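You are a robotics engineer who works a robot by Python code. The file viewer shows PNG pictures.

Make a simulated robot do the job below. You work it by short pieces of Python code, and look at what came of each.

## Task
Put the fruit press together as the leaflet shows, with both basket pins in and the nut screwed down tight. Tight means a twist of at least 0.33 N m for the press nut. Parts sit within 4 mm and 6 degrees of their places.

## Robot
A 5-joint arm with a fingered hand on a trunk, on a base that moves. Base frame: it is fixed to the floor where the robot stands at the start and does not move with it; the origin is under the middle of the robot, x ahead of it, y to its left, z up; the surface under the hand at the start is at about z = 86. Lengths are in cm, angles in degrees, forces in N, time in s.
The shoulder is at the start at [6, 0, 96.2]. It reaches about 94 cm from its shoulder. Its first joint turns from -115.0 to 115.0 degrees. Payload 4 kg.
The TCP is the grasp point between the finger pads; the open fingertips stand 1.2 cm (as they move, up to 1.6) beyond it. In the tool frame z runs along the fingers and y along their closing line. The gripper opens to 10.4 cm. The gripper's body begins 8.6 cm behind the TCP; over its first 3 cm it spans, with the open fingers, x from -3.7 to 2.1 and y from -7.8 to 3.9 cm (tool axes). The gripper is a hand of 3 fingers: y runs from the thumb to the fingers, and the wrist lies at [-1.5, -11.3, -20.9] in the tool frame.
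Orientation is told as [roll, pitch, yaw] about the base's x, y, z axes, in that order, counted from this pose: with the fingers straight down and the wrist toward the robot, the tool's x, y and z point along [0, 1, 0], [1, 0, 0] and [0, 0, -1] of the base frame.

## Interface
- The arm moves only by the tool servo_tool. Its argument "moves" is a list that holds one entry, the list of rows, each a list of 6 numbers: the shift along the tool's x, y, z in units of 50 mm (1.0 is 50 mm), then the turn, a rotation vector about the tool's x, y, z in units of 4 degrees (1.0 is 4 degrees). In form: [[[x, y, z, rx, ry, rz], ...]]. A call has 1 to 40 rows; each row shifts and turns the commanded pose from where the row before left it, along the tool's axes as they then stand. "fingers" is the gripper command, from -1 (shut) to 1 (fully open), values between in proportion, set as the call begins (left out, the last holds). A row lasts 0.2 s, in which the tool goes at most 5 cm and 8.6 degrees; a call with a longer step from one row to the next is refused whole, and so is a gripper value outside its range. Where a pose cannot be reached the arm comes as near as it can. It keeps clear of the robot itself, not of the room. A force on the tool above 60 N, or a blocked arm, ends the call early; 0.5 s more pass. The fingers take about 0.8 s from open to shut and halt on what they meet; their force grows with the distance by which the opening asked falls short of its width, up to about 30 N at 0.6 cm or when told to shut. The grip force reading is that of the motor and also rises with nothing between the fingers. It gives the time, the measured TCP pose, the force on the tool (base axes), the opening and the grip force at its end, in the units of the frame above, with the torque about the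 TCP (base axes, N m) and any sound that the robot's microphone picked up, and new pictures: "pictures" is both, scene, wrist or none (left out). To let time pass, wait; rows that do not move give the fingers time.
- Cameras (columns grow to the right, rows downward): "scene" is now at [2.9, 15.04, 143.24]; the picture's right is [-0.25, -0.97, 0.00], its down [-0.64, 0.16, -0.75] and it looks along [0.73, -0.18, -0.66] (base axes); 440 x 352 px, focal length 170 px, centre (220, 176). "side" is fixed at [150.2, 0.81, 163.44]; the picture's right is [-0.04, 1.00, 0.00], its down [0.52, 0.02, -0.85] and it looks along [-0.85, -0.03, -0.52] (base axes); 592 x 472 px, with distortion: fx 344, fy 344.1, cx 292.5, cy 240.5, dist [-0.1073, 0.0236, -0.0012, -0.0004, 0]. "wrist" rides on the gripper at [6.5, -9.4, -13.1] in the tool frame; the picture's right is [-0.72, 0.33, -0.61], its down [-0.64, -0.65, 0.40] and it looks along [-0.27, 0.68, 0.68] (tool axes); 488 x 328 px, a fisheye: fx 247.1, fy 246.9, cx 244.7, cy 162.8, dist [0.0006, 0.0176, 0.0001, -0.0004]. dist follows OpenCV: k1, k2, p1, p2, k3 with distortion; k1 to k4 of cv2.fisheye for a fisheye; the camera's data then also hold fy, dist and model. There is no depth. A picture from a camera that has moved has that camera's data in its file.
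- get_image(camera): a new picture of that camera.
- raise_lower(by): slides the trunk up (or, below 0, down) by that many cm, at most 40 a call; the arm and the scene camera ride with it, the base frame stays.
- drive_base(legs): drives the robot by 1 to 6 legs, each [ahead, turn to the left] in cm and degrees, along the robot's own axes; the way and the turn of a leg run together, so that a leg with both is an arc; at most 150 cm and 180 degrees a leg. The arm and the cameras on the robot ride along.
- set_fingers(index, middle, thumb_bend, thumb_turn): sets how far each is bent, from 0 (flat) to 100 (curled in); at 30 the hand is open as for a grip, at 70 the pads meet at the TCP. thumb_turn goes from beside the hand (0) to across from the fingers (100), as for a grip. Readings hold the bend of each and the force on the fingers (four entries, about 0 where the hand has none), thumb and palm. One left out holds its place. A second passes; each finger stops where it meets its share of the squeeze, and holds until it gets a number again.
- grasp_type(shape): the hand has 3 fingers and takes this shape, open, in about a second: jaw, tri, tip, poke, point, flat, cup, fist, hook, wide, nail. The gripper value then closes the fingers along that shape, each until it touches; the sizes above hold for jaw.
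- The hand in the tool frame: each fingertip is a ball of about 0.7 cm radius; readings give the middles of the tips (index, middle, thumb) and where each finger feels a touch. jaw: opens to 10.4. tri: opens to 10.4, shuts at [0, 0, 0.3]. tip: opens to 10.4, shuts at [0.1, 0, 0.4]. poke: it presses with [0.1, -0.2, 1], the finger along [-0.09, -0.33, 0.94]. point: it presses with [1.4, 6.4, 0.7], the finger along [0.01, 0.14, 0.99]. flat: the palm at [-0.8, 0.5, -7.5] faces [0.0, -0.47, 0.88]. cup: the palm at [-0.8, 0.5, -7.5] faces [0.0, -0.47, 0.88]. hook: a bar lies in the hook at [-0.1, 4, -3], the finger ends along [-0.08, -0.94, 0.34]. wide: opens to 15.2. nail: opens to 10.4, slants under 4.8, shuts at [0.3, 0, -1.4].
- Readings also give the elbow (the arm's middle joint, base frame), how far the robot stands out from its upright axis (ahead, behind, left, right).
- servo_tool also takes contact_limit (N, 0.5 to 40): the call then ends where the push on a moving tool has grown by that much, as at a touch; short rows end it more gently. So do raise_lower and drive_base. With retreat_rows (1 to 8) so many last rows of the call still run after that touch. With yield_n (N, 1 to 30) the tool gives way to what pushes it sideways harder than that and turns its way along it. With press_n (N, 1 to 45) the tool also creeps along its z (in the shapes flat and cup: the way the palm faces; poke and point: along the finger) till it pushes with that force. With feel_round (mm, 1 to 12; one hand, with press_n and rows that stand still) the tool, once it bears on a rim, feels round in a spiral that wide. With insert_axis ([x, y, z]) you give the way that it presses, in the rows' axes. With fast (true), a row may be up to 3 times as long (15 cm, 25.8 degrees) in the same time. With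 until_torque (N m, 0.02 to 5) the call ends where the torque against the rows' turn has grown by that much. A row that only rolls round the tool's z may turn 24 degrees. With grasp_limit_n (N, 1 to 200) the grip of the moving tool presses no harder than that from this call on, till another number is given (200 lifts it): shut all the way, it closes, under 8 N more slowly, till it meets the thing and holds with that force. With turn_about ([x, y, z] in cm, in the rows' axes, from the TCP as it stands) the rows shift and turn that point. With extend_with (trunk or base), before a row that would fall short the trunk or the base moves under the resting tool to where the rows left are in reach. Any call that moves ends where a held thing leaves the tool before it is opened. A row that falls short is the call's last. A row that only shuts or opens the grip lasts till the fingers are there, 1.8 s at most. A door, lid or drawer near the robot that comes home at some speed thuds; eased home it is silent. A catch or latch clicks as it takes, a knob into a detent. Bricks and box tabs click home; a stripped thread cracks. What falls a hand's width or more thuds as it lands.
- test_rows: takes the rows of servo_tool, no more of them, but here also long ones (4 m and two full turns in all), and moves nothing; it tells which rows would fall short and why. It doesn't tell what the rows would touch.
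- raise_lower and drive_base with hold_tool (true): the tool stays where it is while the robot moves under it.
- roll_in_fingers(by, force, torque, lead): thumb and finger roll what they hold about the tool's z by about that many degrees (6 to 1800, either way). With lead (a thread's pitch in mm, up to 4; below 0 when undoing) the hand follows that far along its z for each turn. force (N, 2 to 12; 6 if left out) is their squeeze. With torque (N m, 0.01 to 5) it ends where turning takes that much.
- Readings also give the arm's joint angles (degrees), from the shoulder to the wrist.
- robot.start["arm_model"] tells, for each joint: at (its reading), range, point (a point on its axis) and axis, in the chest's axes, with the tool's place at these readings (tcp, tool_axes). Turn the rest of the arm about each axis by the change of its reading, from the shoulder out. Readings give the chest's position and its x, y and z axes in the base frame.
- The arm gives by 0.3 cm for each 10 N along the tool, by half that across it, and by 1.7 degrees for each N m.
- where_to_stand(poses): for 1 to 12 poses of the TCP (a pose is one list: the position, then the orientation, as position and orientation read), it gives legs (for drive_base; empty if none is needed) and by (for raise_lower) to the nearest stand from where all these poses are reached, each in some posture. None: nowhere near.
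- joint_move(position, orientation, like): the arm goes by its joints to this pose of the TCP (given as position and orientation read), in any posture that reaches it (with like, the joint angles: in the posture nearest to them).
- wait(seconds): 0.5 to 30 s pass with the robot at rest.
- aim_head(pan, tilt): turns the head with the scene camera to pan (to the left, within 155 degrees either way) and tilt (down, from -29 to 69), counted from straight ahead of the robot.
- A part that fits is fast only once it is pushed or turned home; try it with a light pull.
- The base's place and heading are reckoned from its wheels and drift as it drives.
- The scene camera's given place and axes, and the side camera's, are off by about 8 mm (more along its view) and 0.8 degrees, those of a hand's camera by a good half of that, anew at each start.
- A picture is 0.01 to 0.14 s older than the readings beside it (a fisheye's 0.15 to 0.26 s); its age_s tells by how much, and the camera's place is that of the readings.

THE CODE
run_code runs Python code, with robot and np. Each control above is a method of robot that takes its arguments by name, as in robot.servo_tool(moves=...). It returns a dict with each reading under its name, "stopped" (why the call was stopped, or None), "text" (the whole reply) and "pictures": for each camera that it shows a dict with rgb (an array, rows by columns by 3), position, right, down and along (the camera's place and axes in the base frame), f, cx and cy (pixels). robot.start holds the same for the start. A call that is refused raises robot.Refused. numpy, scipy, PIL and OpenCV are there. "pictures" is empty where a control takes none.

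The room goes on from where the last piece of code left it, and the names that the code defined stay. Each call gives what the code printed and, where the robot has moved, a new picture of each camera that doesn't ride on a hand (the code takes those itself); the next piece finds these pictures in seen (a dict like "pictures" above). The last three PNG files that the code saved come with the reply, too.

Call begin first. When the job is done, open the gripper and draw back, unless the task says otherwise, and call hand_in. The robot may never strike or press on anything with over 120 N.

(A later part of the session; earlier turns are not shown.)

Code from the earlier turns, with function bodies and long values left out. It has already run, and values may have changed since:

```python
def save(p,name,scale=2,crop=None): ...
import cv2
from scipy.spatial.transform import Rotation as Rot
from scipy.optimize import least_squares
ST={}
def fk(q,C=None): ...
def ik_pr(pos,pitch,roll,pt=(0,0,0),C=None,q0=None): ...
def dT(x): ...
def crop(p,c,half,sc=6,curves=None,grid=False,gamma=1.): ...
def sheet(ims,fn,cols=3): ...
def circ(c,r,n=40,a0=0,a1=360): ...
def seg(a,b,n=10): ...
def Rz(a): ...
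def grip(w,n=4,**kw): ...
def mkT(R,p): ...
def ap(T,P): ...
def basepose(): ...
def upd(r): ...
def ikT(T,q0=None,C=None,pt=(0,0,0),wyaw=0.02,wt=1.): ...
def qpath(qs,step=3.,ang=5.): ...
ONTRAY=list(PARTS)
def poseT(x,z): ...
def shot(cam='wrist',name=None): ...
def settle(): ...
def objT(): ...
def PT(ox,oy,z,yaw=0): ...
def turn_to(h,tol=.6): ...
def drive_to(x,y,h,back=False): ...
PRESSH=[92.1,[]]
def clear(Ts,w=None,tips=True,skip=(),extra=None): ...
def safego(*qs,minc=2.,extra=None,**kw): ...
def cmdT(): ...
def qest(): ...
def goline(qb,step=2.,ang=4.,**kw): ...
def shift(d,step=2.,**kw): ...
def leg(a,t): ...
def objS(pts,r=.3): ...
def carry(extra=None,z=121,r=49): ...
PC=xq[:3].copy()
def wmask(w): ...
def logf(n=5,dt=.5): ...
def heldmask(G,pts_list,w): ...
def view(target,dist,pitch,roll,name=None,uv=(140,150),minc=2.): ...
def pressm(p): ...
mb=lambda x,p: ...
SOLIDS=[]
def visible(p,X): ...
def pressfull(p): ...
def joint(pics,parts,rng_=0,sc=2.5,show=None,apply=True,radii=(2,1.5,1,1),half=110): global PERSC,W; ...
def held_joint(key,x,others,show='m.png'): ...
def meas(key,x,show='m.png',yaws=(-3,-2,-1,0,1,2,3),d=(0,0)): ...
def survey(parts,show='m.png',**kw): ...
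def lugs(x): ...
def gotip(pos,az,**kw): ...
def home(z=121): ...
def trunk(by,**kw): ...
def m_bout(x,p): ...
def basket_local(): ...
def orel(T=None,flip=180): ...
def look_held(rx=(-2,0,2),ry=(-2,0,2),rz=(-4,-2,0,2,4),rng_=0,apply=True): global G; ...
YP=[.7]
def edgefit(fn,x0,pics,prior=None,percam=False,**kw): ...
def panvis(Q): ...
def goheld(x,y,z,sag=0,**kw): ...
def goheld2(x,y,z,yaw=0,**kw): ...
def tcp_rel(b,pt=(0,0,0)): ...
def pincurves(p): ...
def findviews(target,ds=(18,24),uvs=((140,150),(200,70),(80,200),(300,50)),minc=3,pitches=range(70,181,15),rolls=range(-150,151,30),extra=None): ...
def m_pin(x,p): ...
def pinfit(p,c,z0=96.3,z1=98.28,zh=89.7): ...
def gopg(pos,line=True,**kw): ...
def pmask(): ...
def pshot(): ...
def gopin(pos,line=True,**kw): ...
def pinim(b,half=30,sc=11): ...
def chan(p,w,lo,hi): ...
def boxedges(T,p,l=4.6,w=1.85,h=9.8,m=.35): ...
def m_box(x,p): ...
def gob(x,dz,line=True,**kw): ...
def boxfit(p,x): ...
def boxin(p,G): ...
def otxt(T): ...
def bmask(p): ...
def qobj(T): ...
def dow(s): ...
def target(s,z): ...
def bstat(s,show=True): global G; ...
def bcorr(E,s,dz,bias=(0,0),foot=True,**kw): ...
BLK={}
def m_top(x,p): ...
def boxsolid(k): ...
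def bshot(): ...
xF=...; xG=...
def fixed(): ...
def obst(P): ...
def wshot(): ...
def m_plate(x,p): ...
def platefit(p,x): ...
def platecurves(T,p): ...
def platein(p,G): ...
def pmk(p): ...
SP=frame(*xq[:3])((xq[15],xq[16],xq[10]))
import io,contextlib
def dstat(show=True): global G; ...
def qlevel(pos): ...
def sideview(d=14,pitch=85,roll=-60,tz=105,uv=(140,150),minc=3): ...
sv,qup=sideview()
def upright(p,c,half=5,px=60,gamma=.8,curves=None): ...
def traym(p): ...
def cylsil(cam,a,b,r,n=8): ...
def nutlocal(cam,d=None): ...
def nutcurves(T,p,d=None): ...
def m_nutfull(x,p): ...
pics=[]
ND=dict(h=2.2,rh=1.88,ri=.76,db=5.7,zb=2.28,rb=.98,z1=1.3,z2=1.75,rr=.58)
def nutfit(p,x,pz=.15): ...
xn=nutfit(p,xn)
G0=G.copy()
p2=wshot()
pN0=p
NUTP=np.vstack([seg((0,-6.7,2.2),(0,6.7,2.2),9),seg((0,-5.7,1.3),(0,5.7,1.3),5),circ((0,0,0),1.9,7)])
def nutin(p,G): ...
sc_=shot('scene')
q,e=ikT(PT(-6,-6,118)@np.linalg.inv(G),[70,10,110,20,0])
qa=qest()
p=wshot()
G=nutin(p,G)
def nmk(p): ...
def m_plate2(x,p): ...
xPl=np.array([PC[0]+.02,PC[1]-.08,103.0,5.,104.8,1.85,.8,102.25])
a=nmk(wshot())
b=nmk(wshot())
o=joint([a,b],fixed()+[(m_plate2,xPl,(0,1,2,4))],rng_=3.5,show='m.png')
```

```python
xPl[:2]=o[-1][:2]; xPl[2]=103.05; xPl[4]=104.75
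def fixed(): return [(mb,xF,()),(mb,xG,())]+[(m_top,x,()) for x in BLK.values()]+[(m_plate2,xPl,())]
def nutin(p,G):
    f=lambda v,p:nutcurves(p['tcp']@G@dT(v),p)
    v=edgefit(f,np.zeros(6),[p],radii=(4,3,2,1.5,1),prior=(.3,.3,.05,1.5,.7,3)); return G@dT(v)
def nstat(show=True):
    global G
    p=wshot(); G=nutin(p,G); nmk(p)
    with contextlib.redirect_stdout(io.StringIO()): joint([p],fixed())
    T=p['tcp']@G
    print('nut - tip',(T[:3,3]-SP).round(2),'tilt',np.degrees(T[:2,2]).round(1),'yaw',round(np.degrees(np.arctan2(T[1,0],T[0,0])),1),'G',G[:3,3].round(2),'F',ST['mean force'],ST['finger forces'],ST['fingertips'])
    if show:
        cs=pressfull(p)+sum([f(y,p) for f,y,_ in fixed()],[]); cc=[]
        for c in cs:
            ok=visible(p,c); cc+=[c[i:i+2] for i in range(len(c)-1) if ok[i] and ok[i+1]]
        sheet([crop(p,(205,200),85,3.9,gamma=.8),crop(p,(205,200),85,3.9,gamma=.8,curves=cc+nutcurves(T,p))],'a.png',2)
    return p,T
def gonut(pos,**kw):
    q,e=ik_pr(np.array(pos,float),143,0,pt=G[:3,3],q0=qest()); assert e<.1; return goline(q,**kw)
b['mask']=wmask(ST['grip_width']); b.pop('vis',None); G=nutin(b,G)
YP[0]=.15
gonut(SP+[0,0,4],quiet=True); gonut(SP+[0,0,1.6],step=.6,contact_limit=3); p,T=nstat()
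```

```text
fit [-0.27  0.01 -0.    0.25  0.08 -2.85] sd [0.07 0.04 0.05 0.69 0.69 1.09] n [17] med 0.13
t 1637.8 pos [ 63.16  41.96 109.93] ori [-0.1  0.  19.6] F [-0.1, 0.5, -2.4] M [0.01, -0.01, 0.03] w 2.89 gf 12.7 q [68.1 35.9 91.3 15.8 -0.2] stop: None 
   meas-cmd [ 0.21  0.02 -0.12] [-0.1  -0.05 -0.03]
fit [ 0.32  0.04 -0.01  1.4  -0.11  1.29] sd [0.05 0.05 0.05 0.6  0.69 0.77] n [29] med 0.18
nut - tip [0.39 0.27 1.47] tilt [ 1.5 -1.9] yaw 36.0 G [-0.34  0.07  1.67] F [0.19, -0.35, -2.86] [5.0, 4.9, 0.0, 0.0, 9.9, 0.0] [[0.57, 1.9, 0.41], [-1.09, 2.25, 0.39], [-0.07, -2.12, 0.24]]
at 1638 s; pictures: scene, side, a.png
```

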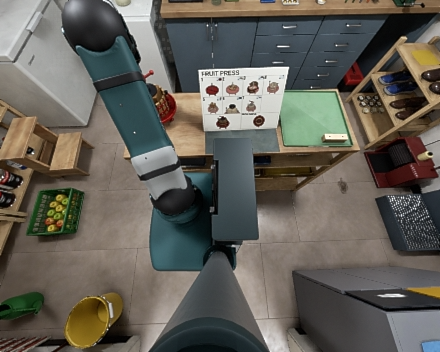

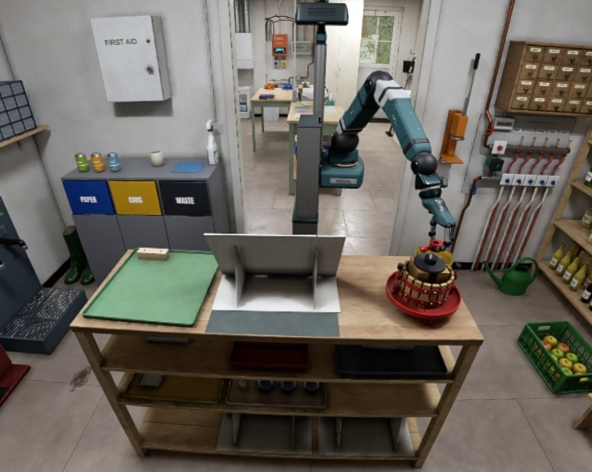

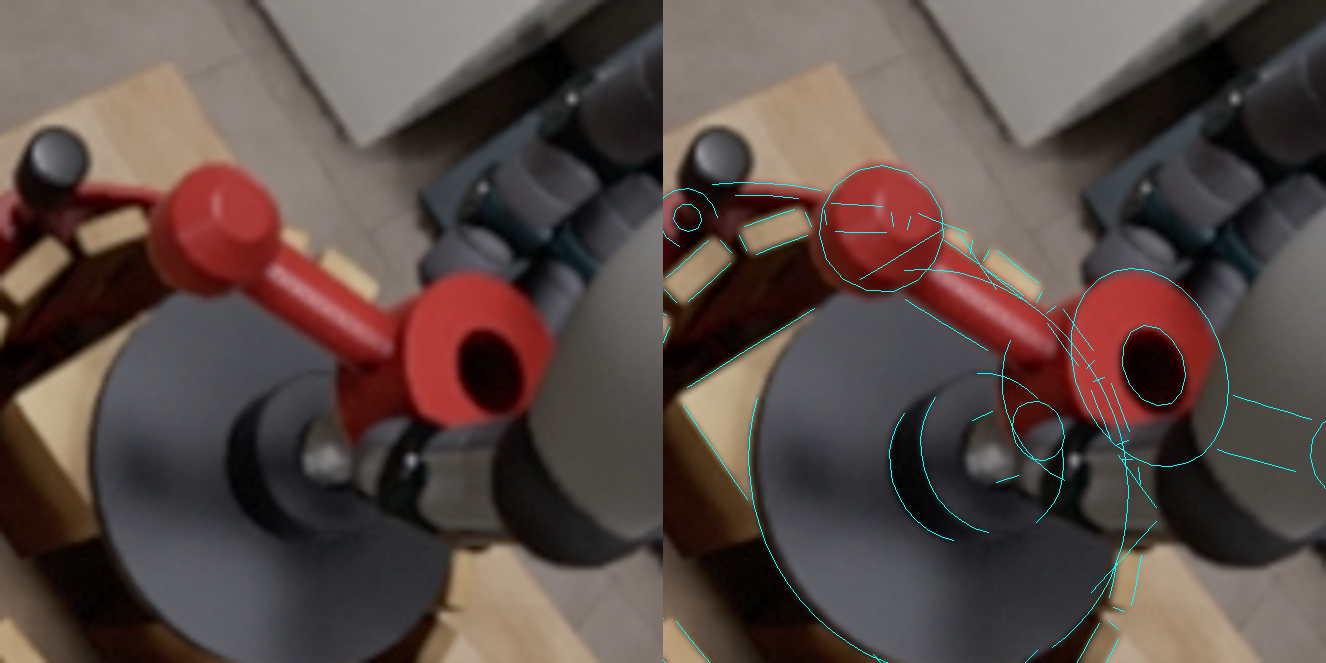

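```python
def tightmask():
    m=np.full((328,488),255,np.uint8)
    cv2.fillPoly(m,[np.array([(208,228),(213,221),(245,221),(252,216),(258,200),(270,178),(300,150),(488,100),(488,328),(230,328),(210,246)],np.int32)],0); return m
def nutin(p,G,prior=(.4,.4,.3,3,3,4),verbose=True):
    q=dict(p); q['mask']=tightmask(); q.pop('vis',None)
    f=lambda v,p:nutcurves(p['tcp']@G@dT(v),p)
    v=edgefit(f,np.zeros(6),[q],radii=(4,3,2,1.5,1),prior=prior); return G@dT(v)
for g0 in(G,G0):
    G1=nutin(p,g0); print(otxt(p['tcp']@G1),G1[:3,3])
G2=nutin(p2,G0); print('earlier',otxt(p2['tcp']@G2),G2[:3,3])
G3=nutin(pics[1],np.linalg.inv(pics[1]['tcp'])@poseT(xn,86.6)); print('on tray',otxt(pics[1]['tcp']@G3))
sheet([crop(p,(210,195),(60,45),5.4,gamma=.8,curves=nutcurves(p['tcp']@G1,p)),crop(p,(210,195),(60,45),5.4,gamma=.8,grid=True),crop(p2,(210,195),(60,45),5.4,gamma=.8,curves=nutcurves(p2['tcp']@G2,p2)),crop(p2,(210,195),(60,45),5.4,gamma=.8,grid=True)],'a.png',2)
```

```text
fit [-0.    0.03 -0.02  0.49 -2.67 -0.95] sd [0.05 0.05 0.07 0.49 0.78 0.36] n [51] med 0.15
(array([ 63.28,  41.7 , 108.25]), 'tilt', array([-0.4, -3.9]), 'yaw', np.float64(34.9)) [-0.32  0.06  1.68]
fit [-0.29 -0.01  0.16  1.13  0.15 -2.24] sd [0.05 0.05 0.06 0.63 0.92 0.43] n [44] med 0.17
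(array([ 62.97,  41.63, 108.57]), 'tilt', array([ 0.8, -0.5]), 'yaw', np.float64(39.9)) [-0.29 -0.25  1.37]
fit [ 0.02 -0.03 -0.1   0.43 -3.24 -1.95] sd [0.05 0.07 0.07 0.67 0.93 0.38] n [57] med 0.22
earlier (array([ 47.96, -59.53,  87.85]), 'tilt', array([-3.3, -0.7]), 'yaw', np.float64(0.9)) [-0.2   0.04  1.62]
fit [ 0.07  0.1  -0.01  1.01 -0.21 -1.1 ] sd [0.04 0.05 0.07 0.71 0.83 0.37] n [68] med 0.16
on tray (array([ 47.88, -59.57,  86.59]), 'tilt', array([-0.2, -1. ]), 'yaw', np.float64(1.7))
at 1638 s; pictures: a.png
```

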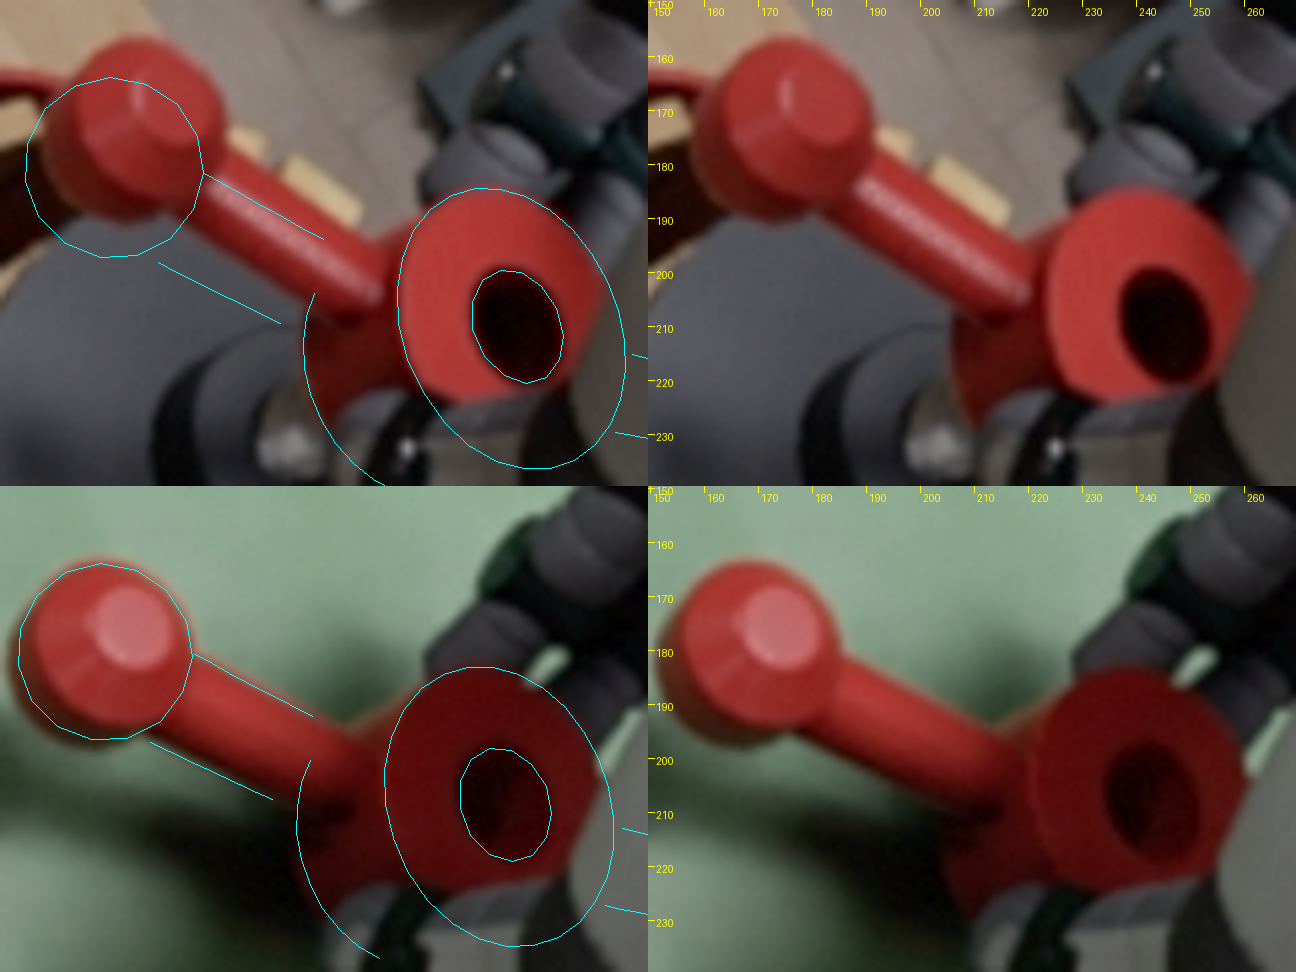

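```python
qN=dict(pN0); qN['mask']=tightmask()
f=lambda v,p:nutcurves(poseT(v,v[3]),p,dict(zip(ND,v[4:])))
v=edgefit(f,np.r_[47.82,-59.66,1.5,86.65,list(ND.values())],[qN],radii=(3,2,1.5,1),prior=[1,1,2,.03]+[.2,.03,.03,.2,.1,.1,.2,.2,.1])
ND2=dict(zip(ND,v[4:])); print(ND2); ND_old=dict(ND); ND.update(ND2)
Gr=nutin(pN0,np.linalg.inv(pN0['tcp'])@poseT(v,v[3])); print('ref',otxt(pN0['tcp']@Gr),Gr[:3,3])
G2=nutin(p2,Gr); print('earlier',otxt(p2['tcp']@G2),G2[:3,3])
G1=nutin(p,G); G1=nutin(p,G1); T=p['tcp']@G1; print(otxt(T),G1[:3,3],T[:3,3]-SP)
sheet([crop(p,(210,195),(60,45),5.4,gamma=.8,curves=nutcurves(p['tcp']@G1,p)),crop(pN0,(210,195),(60,45),5.4,gamma=.8,curves=nutcurves(pN0['tcp']@Gr,pN0))],'a.png',2)
```

```text
fit [ 47.77 -59.69   1.71  86.65   2.28   1.88   0.78   5.7    2.25   1.04   1.43   1.85   0.59] sd [0.03 0.04 0.53 0.03 0.05 0.02 0.01 0.05 0.09 0.01 0.06 0.08 0.01] n [63] med 0.15
{'h': np.float64(2.2827844017620555), 'rh': np.float64(1.8835374587351743), 'ri': np.float64(0.7785591460424083), 'db': np.float64(5.700685291668319), 'zb': np.float64(2.2506861830500555), 'rb': np.float64(1.0355625302938092), 'z1': np.float64(1.4291344042969925), 'z2': np.float64(1.8474691015196847), 'rr': np.float64(0.5892059387300129)}
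fit [ 0.03 -0.01 -0.   -0.12 -0.7  -0.03] sd [0.04 0.05 0.05 0.62 0.85 0.35] n [64] med 0.18
ref (array([ 47.8 , -59.7 ,  86.65]), 'tilt', array([-0.7,  0.1]), 'yaw', np.float64(1.7)) [-0.21  0.    1.69]
fit [-0.07  0.04  0.02  0.89 -0.5  -0.75] sd [0.05 0.05 0.05 0.61 0.98 0.36] n [56] med 0.15
earlier (array([ 47.85, -59.48,  87.8 ]), 'tilt', array([-1.2, -1. ]), 'yaw', np.float64(1.1)) [-0.19 -0.08  1.67]
fit [ 0.04 -0.1  -0.2  -0.88 -1.95 -1.66] sd [0.05 0.05 0.06 0.47 0.83 0.33] n [57] med 0.2
fit [ 0.01 -0.02 -0.01 -0.18 -0.16 -0.15] sd [0.05 0.04 0.06 0.48 0.83 0.32] n [58] med 0.18
(array([ 63.39,  41.62, 108.06]), 'tilt', array([-0.9, -2.3]), 'yaw', np.float64(34.1)) [-0.43  0.15  1.88] [0.49 0.2  1.26]
at 1638 s; pictures: a.png
```

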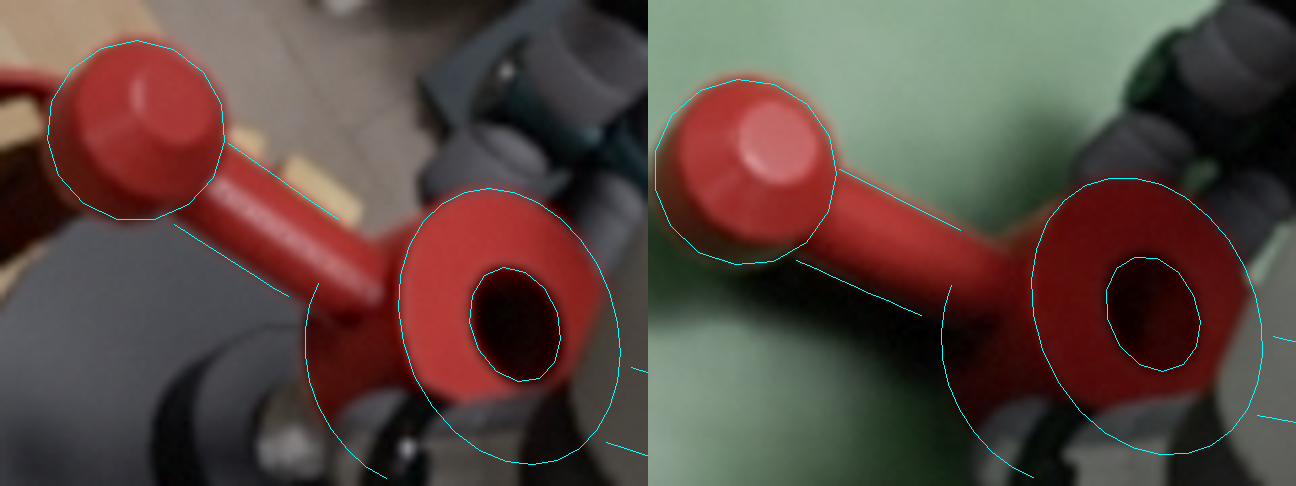

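```python
G=G1.copy()
def nutin(p,G,prior=(.3,.3,.15,2,1.5,3),verbose=True):
    q=dict(p); q['mask']=tightmask(); q.pop('vis',None)
    f=lambda v,p:nutcurves(p['tcp']@G@dT(v),p)
    v=edgefit(f,np.zeros(6),[q],radii=(4,3,2,1.5,1),prior=prior,verbose=False); return G@dT(v)
def ncorr(T,pos,lev=0.,**kw):
    """move so that the nut, seen at T, comes to pos; lev: share of its tilt to take out"""
    C=cmdT(); pt=G[:3,3]; tgt=ap(C,pt)+(np.array(pos)-T[:3,3])
    ax=np.cross(T[:3,2],[0,0,1.]); Rn=Rot.from_rotvec(ax*lev).as_matrix()@C[:3,:3]
    Tn=mkT(Rn,tgt-Rn@pt); q,e=ikT(Tn,qest(),pt=pt); assert e[0]<.1 and e[1]<.5,(q,e); return goline(q,**kw)
ncorr(T,SP+[0,0,.45],.65,step=.2,ang=.7,contact_limit=3); p,T=nstat()
```

```text
t 1639.6 pos [ 62.45  41.8  109.24] ori [-1.2  1.1 21.3] F [0.3, -0.8, -3.0] M [0.03, -0.02, -0.01] w 2.89 gf 12.7 q [68.  36.2 91.7 16.1 -2.1] stop: None 
   meas-cmd [-0.01 -0.    0.  ] [-0.03  0.06 -0.06]
nut - tip [ 0.03 -0.05  0.43] tilt [-0.9 -1.3] yaw 34.6 G [-0.46  0.22  1.94] F [0.42, 0.13, -2.76] [5.0, 4.8, 0.1, 0.0, 10.0, 0.0] [[0.57, 1.9, 0.41], [-1.09, 2.25, 0.39], [-0.07, -2.12, 0.24]]
at 1640 s; pictures: scene, side, a.png
```

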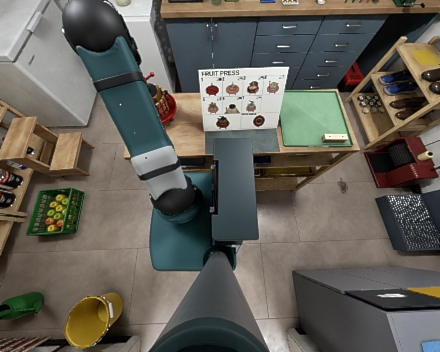

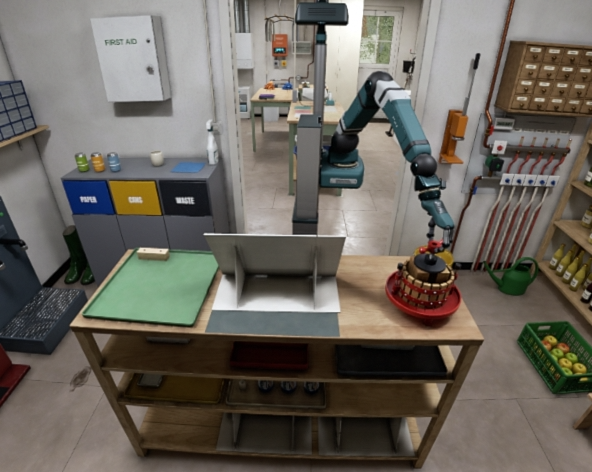

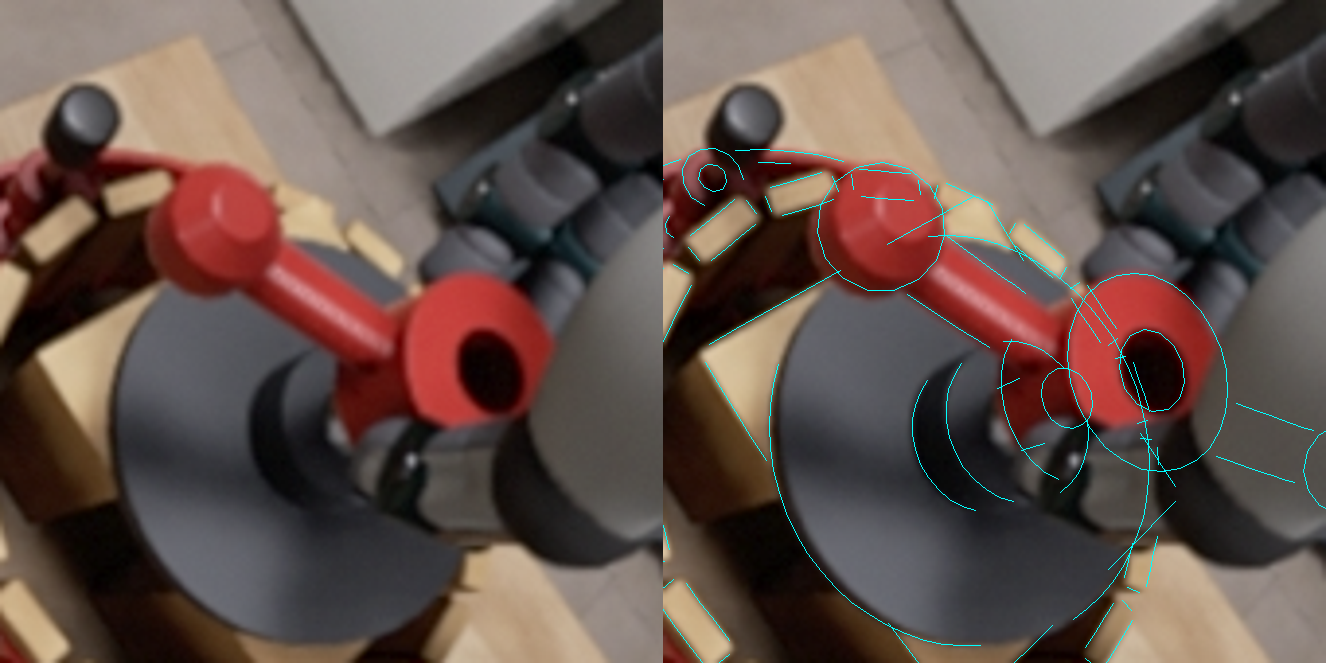

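```python
for i in range(8):
    shift([0,0,-.2],step=.07,contact_limit=4,quiet=True); st=ST['stopped']; settle(); print((objT()[:3,3]-SP).round(2),ST['mean force'],ST['moment'],bool(st),ST.get('sound'))
    if st or ST['mean force'][2]>0: break
p,T=nstat()
```

```text
[-0.01  0.01  0.16] [-0.22, 0.19, -2.62] [0.01, 0.0, 0.02] False None
[ 0.08 -0.17  0.09] [-0.12, -0.26, -2.63] [0.01, 0.02, 0.0] False None
[ 0.14 -0.09 -0.3 ] [-0.32, 0.23, -2.59] [-0.02, -0.01, 0.02] False None
[ 0.18 -0.08 -0.24] [2.21, 1.84, -4.14] [0.02, -0.01, 0.04] True None
nut - tip [ 0.26 -0.02 -0.38] tilt [-2.3 -0.2] yaw 34.0 G [-0.52  0.36  2.  ] F [2.27, 1.9, -3.62] [7.6, 5.8, 0.0, 0.0, 9.6, 0.1] [[0.62, 2.06, 0.38], [-1.04, 2.29, 0.46], [0.15, -2.06, 0.23]]
at 1647 s; pictures: scene, side, a.png
```

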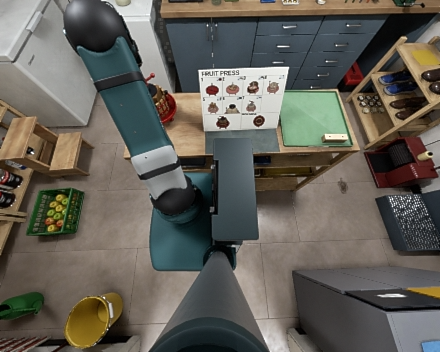

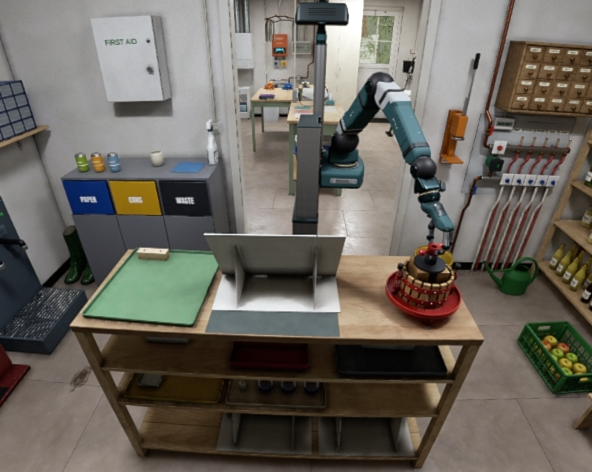

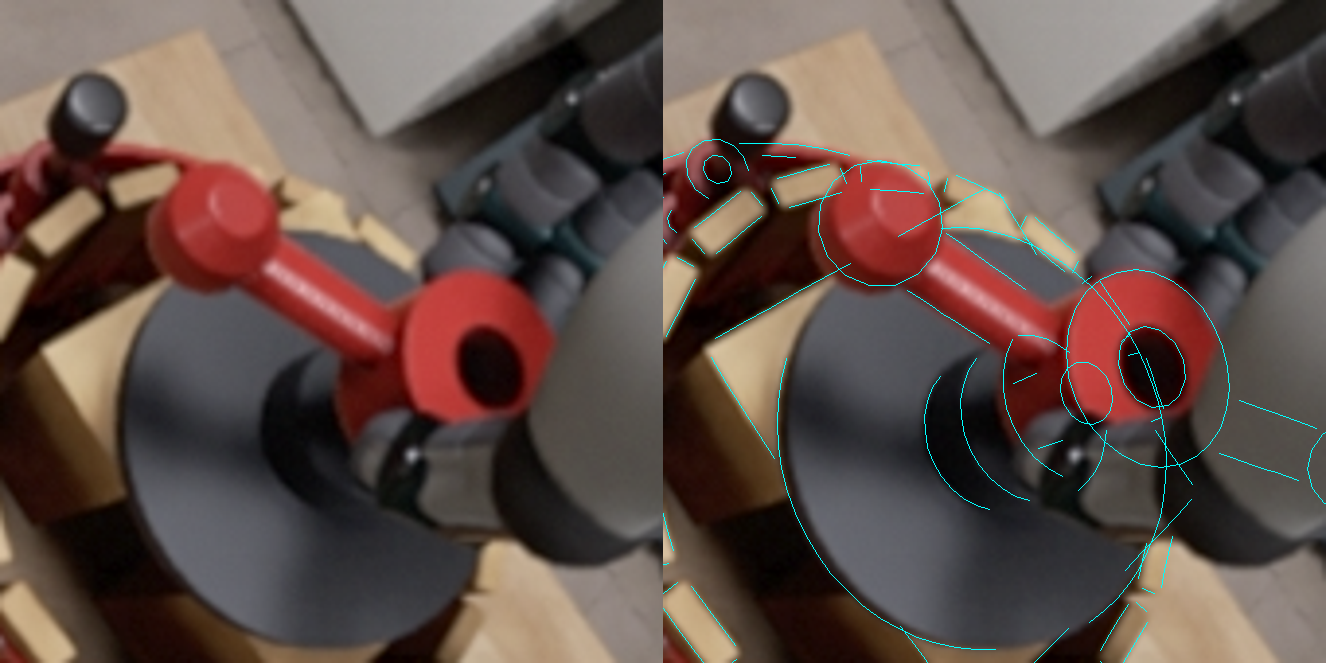

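```python
shift([.08,.07,0],quiet=True,step=.05); settle(); print((objT()[:3,3]-SP).round(2),ST['mean force'],ST['moment'])
for i in range(6):
    shift([0,0,-.1],step=.05,contact_limit=7,quiet=True); st=ST['stopped']; settle(); print((objT()[:3,3]-SP).round(2),ST['mean force'],ST['moment'],bool(st),ST.get('sound'))
    if st or ST['mean force'][2]>1.5: break
p,T=nstat()
```

```text
[ 0.28  0.02 -0.28] [1.75, 0.14, -4.0] [-0.03, 0.01, -0.02]
[ 0.26  0.01 -0.29] [2.01, 0.41, -2.52] [0.04, 0.03, -0.04] False None
[ 0.25  0.02 -0.31] [2.5, 0.79, -0.03] [0.0, 0.0, -0.03] False None
[ 0.28  0.01 -0.32] [0.81, 2.48, 0.27] [0.02, 0.02, -0.01] False None
[ 0.15 -0.02 -0.51] [2.2, 2.74, 3.69] [0.02, 0.01, -0.02] False None
nut - tip [ 0.26  0.   -0.37] tilt [-2.9 -0.7] yaw 34.2 G [-0.54  0.36  1.94] F [1.65, 2.48, 3.61] [7.2, 6.2, 0.0, 0.0, 9.6, 0.0] [[0.62, 2.05, 0.43], [-1.08, 2.29, 0.27], [-0.02, -2.07, 0.26]]
at 1655 s; pictures: scene, side, a.png
```

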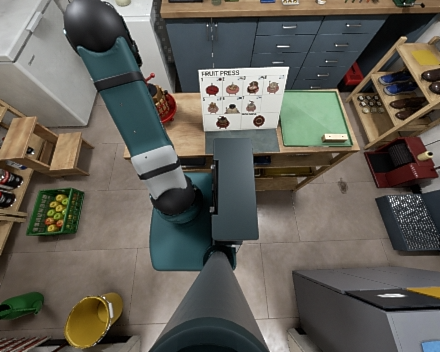

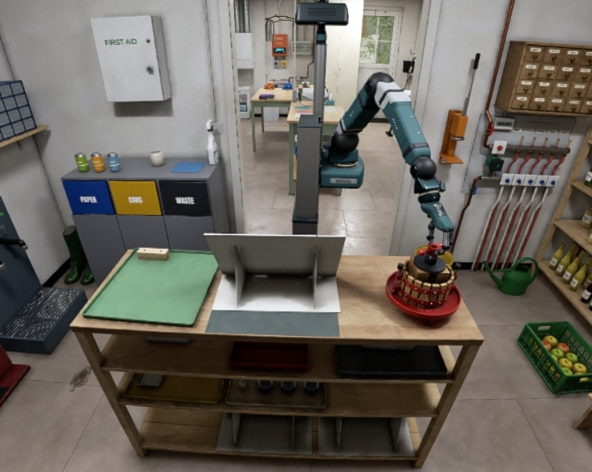

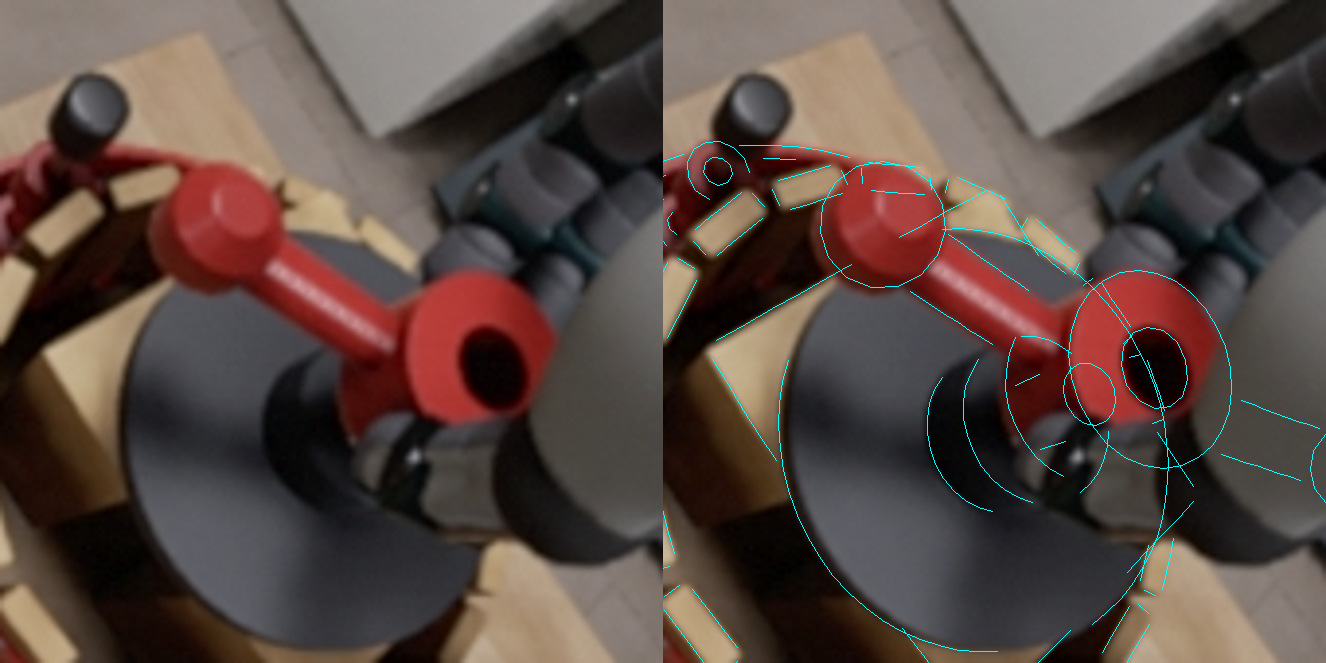

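```python
shift([.05,.08,0],quiet=True,step=.05); settle(); print((objT()[:3,3]-SP).round(2),ST['mean force'],ST['moment'])
for i in range(7):
    shift([0,0,.1],step=.05,quiet=True); settle(); print((objT()[:3,3]-SP).round(2),ST['mean force'],ST['moment'],ST.get('sound'))
    if ST['mean force'][2]<-5.5 or (objT()[:3,3]-SP)[2]>-.15: break
p,T=nstat(False)
```

```text
[ 0.24 -0.1  -0.48] [0.29, 1.45, 4.25] [0.01, -0.02, 0.05]
[ 0.24 -0.1  -0.48] [-0.11, 0.16, 2.93] [-0.01, -0.03, 0.03] None
[ 0.24 -0.09 -0.43] [-0.24, -0.96, -1.48] [0.01, 0.0, 0.05] None
[ 0.22 -0.08 -0.42] [1.71, -0.7, -2.32] [0.03, 0.0, -0.01] None
[ 0.28 -0.01 -0.3 ] [0.06, -2.11, -3.81] [0.0, 0.02, 0.0] None
[ 0.3   0.12 -0.08] [0.16, -0.33, -3.13] [-0.01, -0.01, 0.02] None
nut - tip [ 0.17  0.08 -0.21] tilt [-1.9 -3.2] yaw 35.2 G [-0.57  0.32  2.03] F [0.27, 0.09, -2.65] [6.8, 4.9, 0.1, 0.0, 10.6, 0.0] [[0.59, 1.85, 0.25], [-1.08, 2.29, 0.27], [0.0, -2.13, 0.21]]
at 1663 s; pictures: scene, side
```

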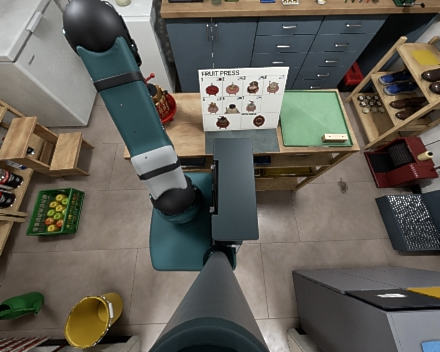

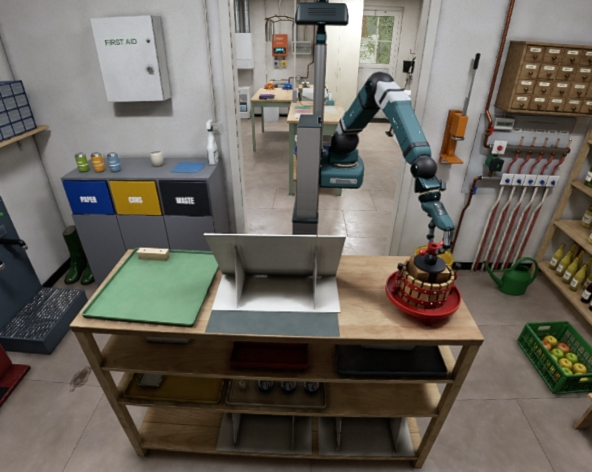

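```python
shift([0,-.03,0],quiet=True)
for i in range(8):
    shift([0,0,-.1],step=.05,contact_limit=8,quiet=True); st=ST['stopped']; settle(); print((objT()[:3,3]-SP).round(2),ST['mean force'],ST['moment'],bool(st),ST.get('sound'))
    if st or ST['mean force'][2]>1.5: break
p,T=nstat(False)
# small clockwise twist about the nut's axis (the arm can only add a little lean to it)
def twist(a,pt,dz=0,**kw):
    C=cmdT(); y=C[:3,1]; az=np.degrees(np.arctan2(y[1],y[0])); pos=ap(C,pt)+[0,0,dz]; y2=Rz(a)@y
    def f(q): F=fk(q); return np.r_[ap(F,pt)-pos,(F[:3,1]-y2)*30]
    o=least_squares(f,qest()); return goline(o.x,**kw)
GC=np.array([-.45,.05,.35])
twist(-5,GC,step=.3,ang=1); settle(); print(ST['mean force'],ST['moment']); p,T=nstat()
```

```text
[ 0.24 -0.07 -0.35] [-0.01, 0.35, -1.29] [0.02, 0.04, 0.03] False None
[ 0.24 -0.07 -0.34] [-0.01, 0.11, -1.42] [-0.03, 0.03, -0.01] False None
[ 0.2  -0.07 -0.39] [1.07, 0.21, -0.17] [-0.02, 0.04, 0.03] False None
[ 0.17 -0.21 -0.41] [0.44, 0.61, 2.34] [-0.07, 0.04, 0.04] False None
nut - tip [ 0.3  -0.01 -0.44] tilt [-3.1 -1.2] yaw 34.7 G [-0.64  0.39  2.05] F [0.36, 0.66, 2.25] [5.2, 5.6, 0.0, 0.1, 10.2, 0.1] [[0.59, 1.85, 0.25], [-1.04, 2.27, 0.38], [0.02, -2.12, 0.31]]
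t 1670.8 pos [ 62.58  41.86 108.41] ori [ 2.2  1.  16.5] F [-0.1, -0.2, 3.6] M [-0.04, -0.02, 0.08] w 2.97 gf 12.7 q [68.2 37.1 92.  14.9  3.8] stop: None 
   meas-cmd [-0.19 -0.08  0.18] [-0.2   0.15  0.19]
[-0.43, 0.63, 2.9] [-0.02, 0.0, 0.07]
nut - tip [ 0.23  0.03 -0.43] tilt [-2.4 -2. ] yaw 30.8 G [-0.67  0.31  1.98] F [0.61, 1.0, 2.89] [5.4, 6.4, 0.1, 0.0, 10.4, 0.1] [[0.62, 1.96, 0.35], [-1.08, 2.23, 0.34], [0.02, -2.11, 0.23]]
at 1672 s; pictures: scene, side, a.png
```

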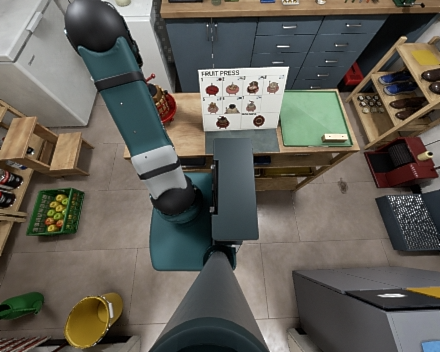

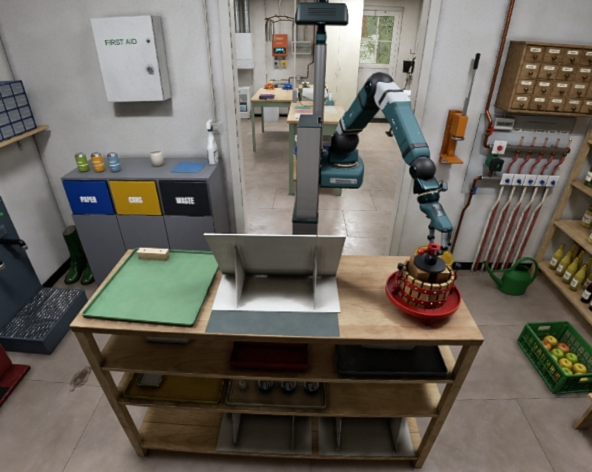

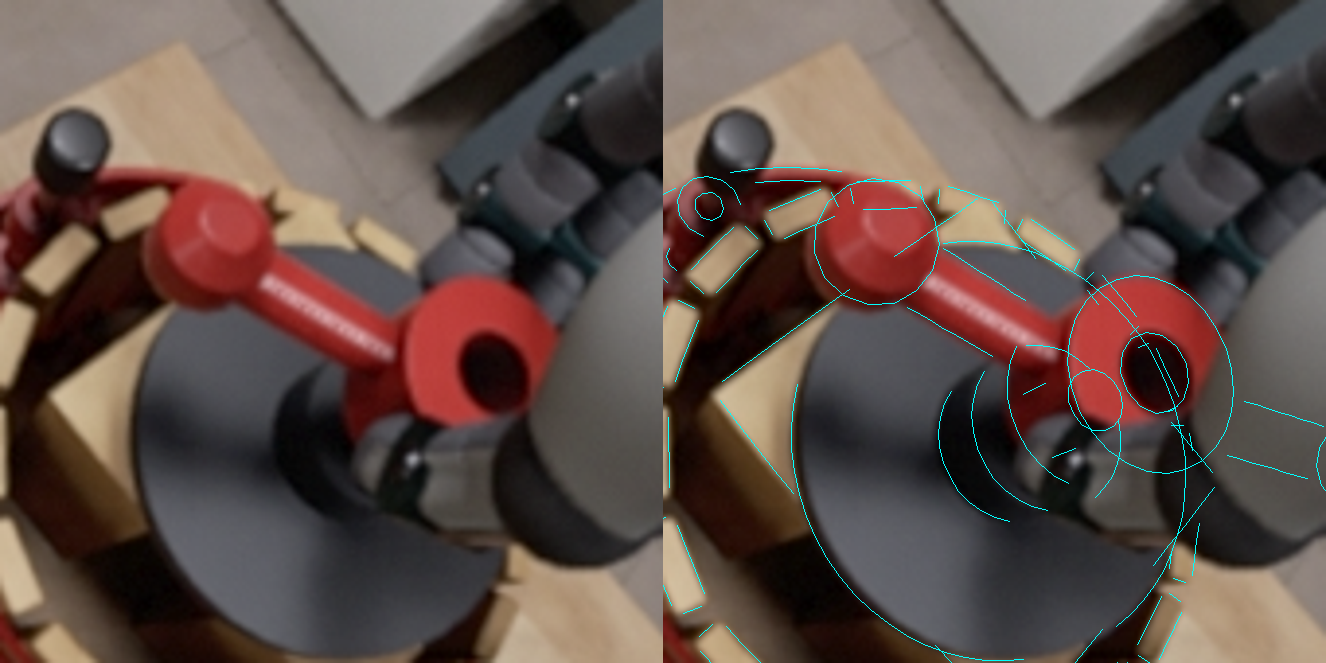

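```python
shift([0,0,.08],quiet=True); settle(); print(ST['mean force'],ST['moment'])
grip(5.0,6); settle(); print(ST['finger forces'],ST['mean force'],ST.get('sound'))
p,T=nstat()
```

```text
[1.96, 1.16, 1.0] [0.0, -0.04, 0.06]
[0.0, 0.0, 0.0, 0.1, 0.0, 0.0] [0.35, 0.09, 0.04] None
nut - tip [ 0.25 -0.02 -0.42] tilt [-3.3 -0.6] yaw 27.7 G [-0.72  0.32  1.98] F [-0.09, 0.23, 0.2] [0.0, 0.0, 0.1, 0.0, 0.0, 0.1] [[0.65, 3.21, 0.41], [-1.12, 3.33, 0.42], [0.0, -3.3, 0.34]]
at 1676 s; pictures: scene, side, a.png
```

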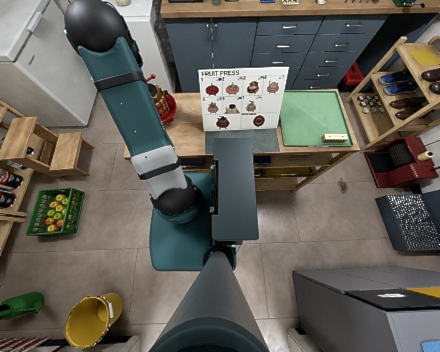

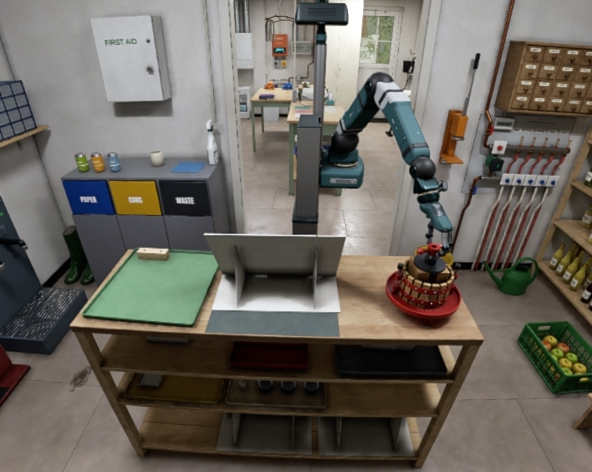

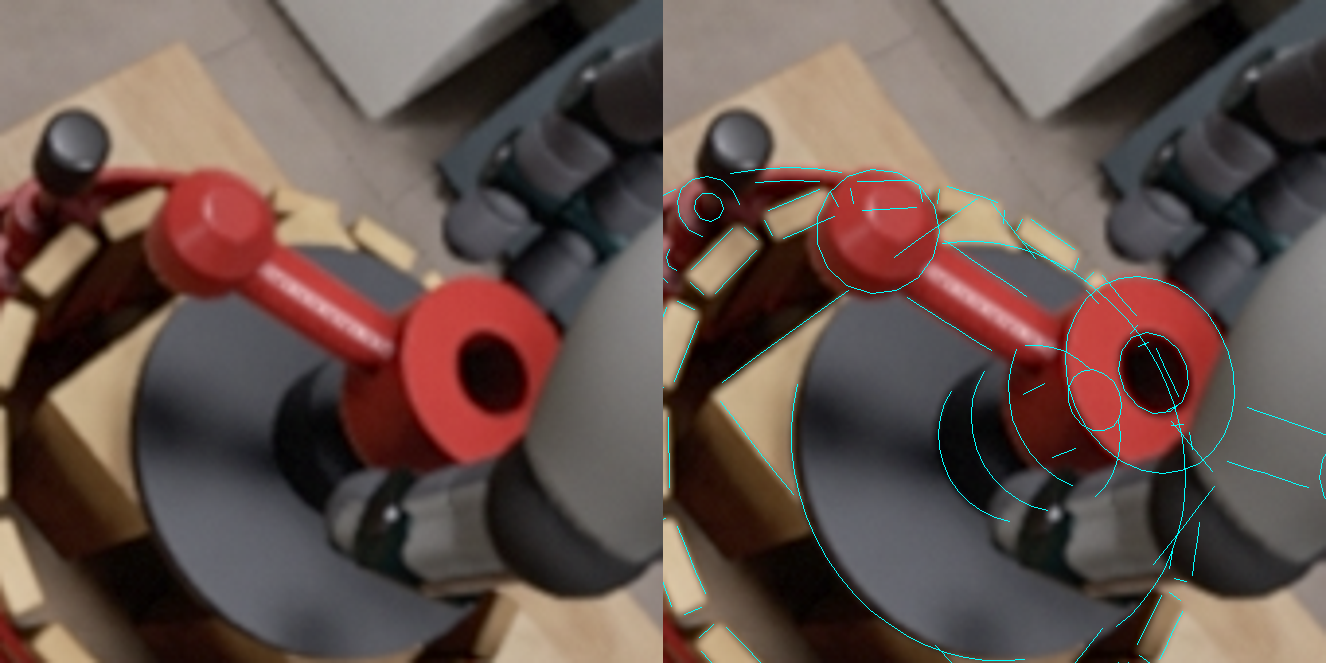

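```python
shift([0,0,5],step=.7,contact_limit=2); shift([0,0,7],quiet=True); grip(10,4)
PRESSH[1].append((6.8,109.8)); NZ=[106.35]; NY=[27.7]
def m_nutw(x,p): return nutcurves(poseT(x,x[3]),p)
a=view((62.9,41.4,104),27,165,0,'c1')
sv,qup=sideview(d=19,pitch=85,roll=-60,tz=106,minc=2.5)
upright(sv,(*PC[:2],106),(8,4.5),80).save('b.png')
xn=edgefit(m_nutw,[PC[0],PC[1],27.7,106.35],[a],radii=(4,3,2,1.5),prior=[.3,.3,5,.3])
sheet([crop(a,(*PC[:2],104),110,3,curves=m_nutw(xn,a)),upright(sv,(*PC[:2],106),(8,8),41,curves=m_nutw(xn,sv))],'a.png',2)
```

```text
t 1678.7 pos [ 62.65  41.91 113.37] ori [ 2.4  1.  16.5] F [0.3, -0.4, 0.5] M [-0.02, 0.01, 0.0] w 5.03 gf 0.0 q [68.2 32.8 90.2 20.8  3.8] stop: None 
   meas-cmd [-0.22 -0.07  0.06] [-0.    0.21  0.17]
Traceback (most recent call last):
  File "code194", line 5, in <module>
    sv,qup=sideview(d=19,pitch=85,roll=-60,tz=106,minc=2.5)
           ~~~~~~~~^^^^^^^^^^^^^^^^^^^^^^^^^^^^^^^^^^^^^^^^
  File "code177", line 4, in sideview
    safego(q1,q,minc=minc,quiet=True); return wshot(),q1
    ~~~~~~^^^^^^^^^^^^^^^^^^^^^^^^^^^
  File "code42", line 32, in safego
    c=clear(qpath(qs),extra=extra); assert min(list(c.values())+[9])>=minc,('clearance',c); return goq(*qs,**kw)
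                                           ^^^^^^^^^^^^^^^^^^^^^^^^^^^^^^^
AssertionError: ('clearance', {'stack4': 1.3})
at 1688 s; pictures: scene, side
```

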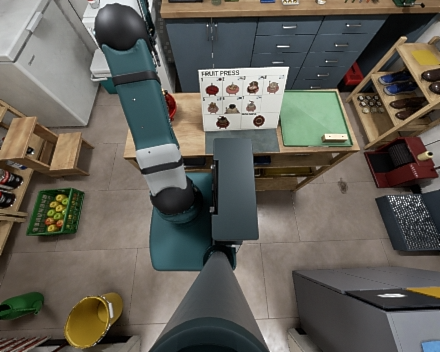

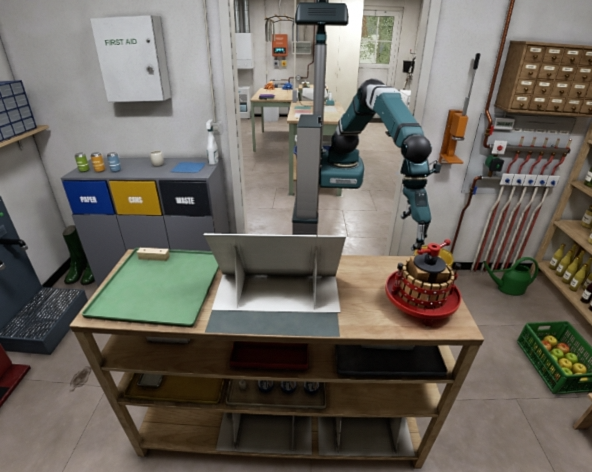

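```python
shift([0,0,12],quiet=True)
q,e=ik_pr(np.array([50.,38,124]),143,0,q0=qest()); safego(q,minc=3,quiet=True)
leg(-18,0); print(basepose()); turn_to(93.5); b_=basepose(); leg(34-b_[1],0); print(basepose()); turn_to(90,1.5); print(basepose())
upd(robot.aim_head(pan=-90,tilt=52))
SOLIDS.append(lambda Q:(np.linalg.norm(Q[...,:2]-PC[:2],axis=-1)<1.85)&(Q[...,2]>NZ[0])&(Q[...,2]<NZ[0]+2.2))
def m_nutw(x,p): return nutcurves(poseT(x,x[3]),p)
a=view((62.9,41.4,103),33,165,0,'c1',minc=3); b=view((62.9,41.4,103),33,145,20,'c2',minc=3)
YP[0]=.7
o=joint([a,b],fixed()+[(m_nutw,np.array([PC[0],PC[1],27.7,106.35]),(0,1,2,3))],rng_=2.5,show='m.png'); print(o[-1])
```

```text
[ 1.38 -4.93 87.65]
[-0.96 33.41 93.35]
[-0.57 33.52 90.05]
fit [ 0.07 -0.56 -0.11  0.12] sd [0.04 0.04 0.08 0.04] n [544, 470] med 0.28
base now [-0.62 33.96 90.17]
percam [[0.02, -0.1, 0.06, -0.01, 0.0, -0.01], [0.02, 0.11, -0.04, 0.18, 0.01, 0.12]] med 0.29
world [-0.01  0.05 -0.01  0.03] base [-0.6  33.9  90.17]
  rel [ 0.01 -0.02] -0.01
  rel [0.07 0.12] -179.96
  rel [ 0.09 -3.27] -1.51
  rel [0.1 3.1] -1.68
  rel [ 0.04 -0.12] 101.83
  rel [ 0.07 -0.06] 26.76
[ 62.97  41.36  27.98 106.43]
at 1704 s; pictures: scene, side, m.png
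```

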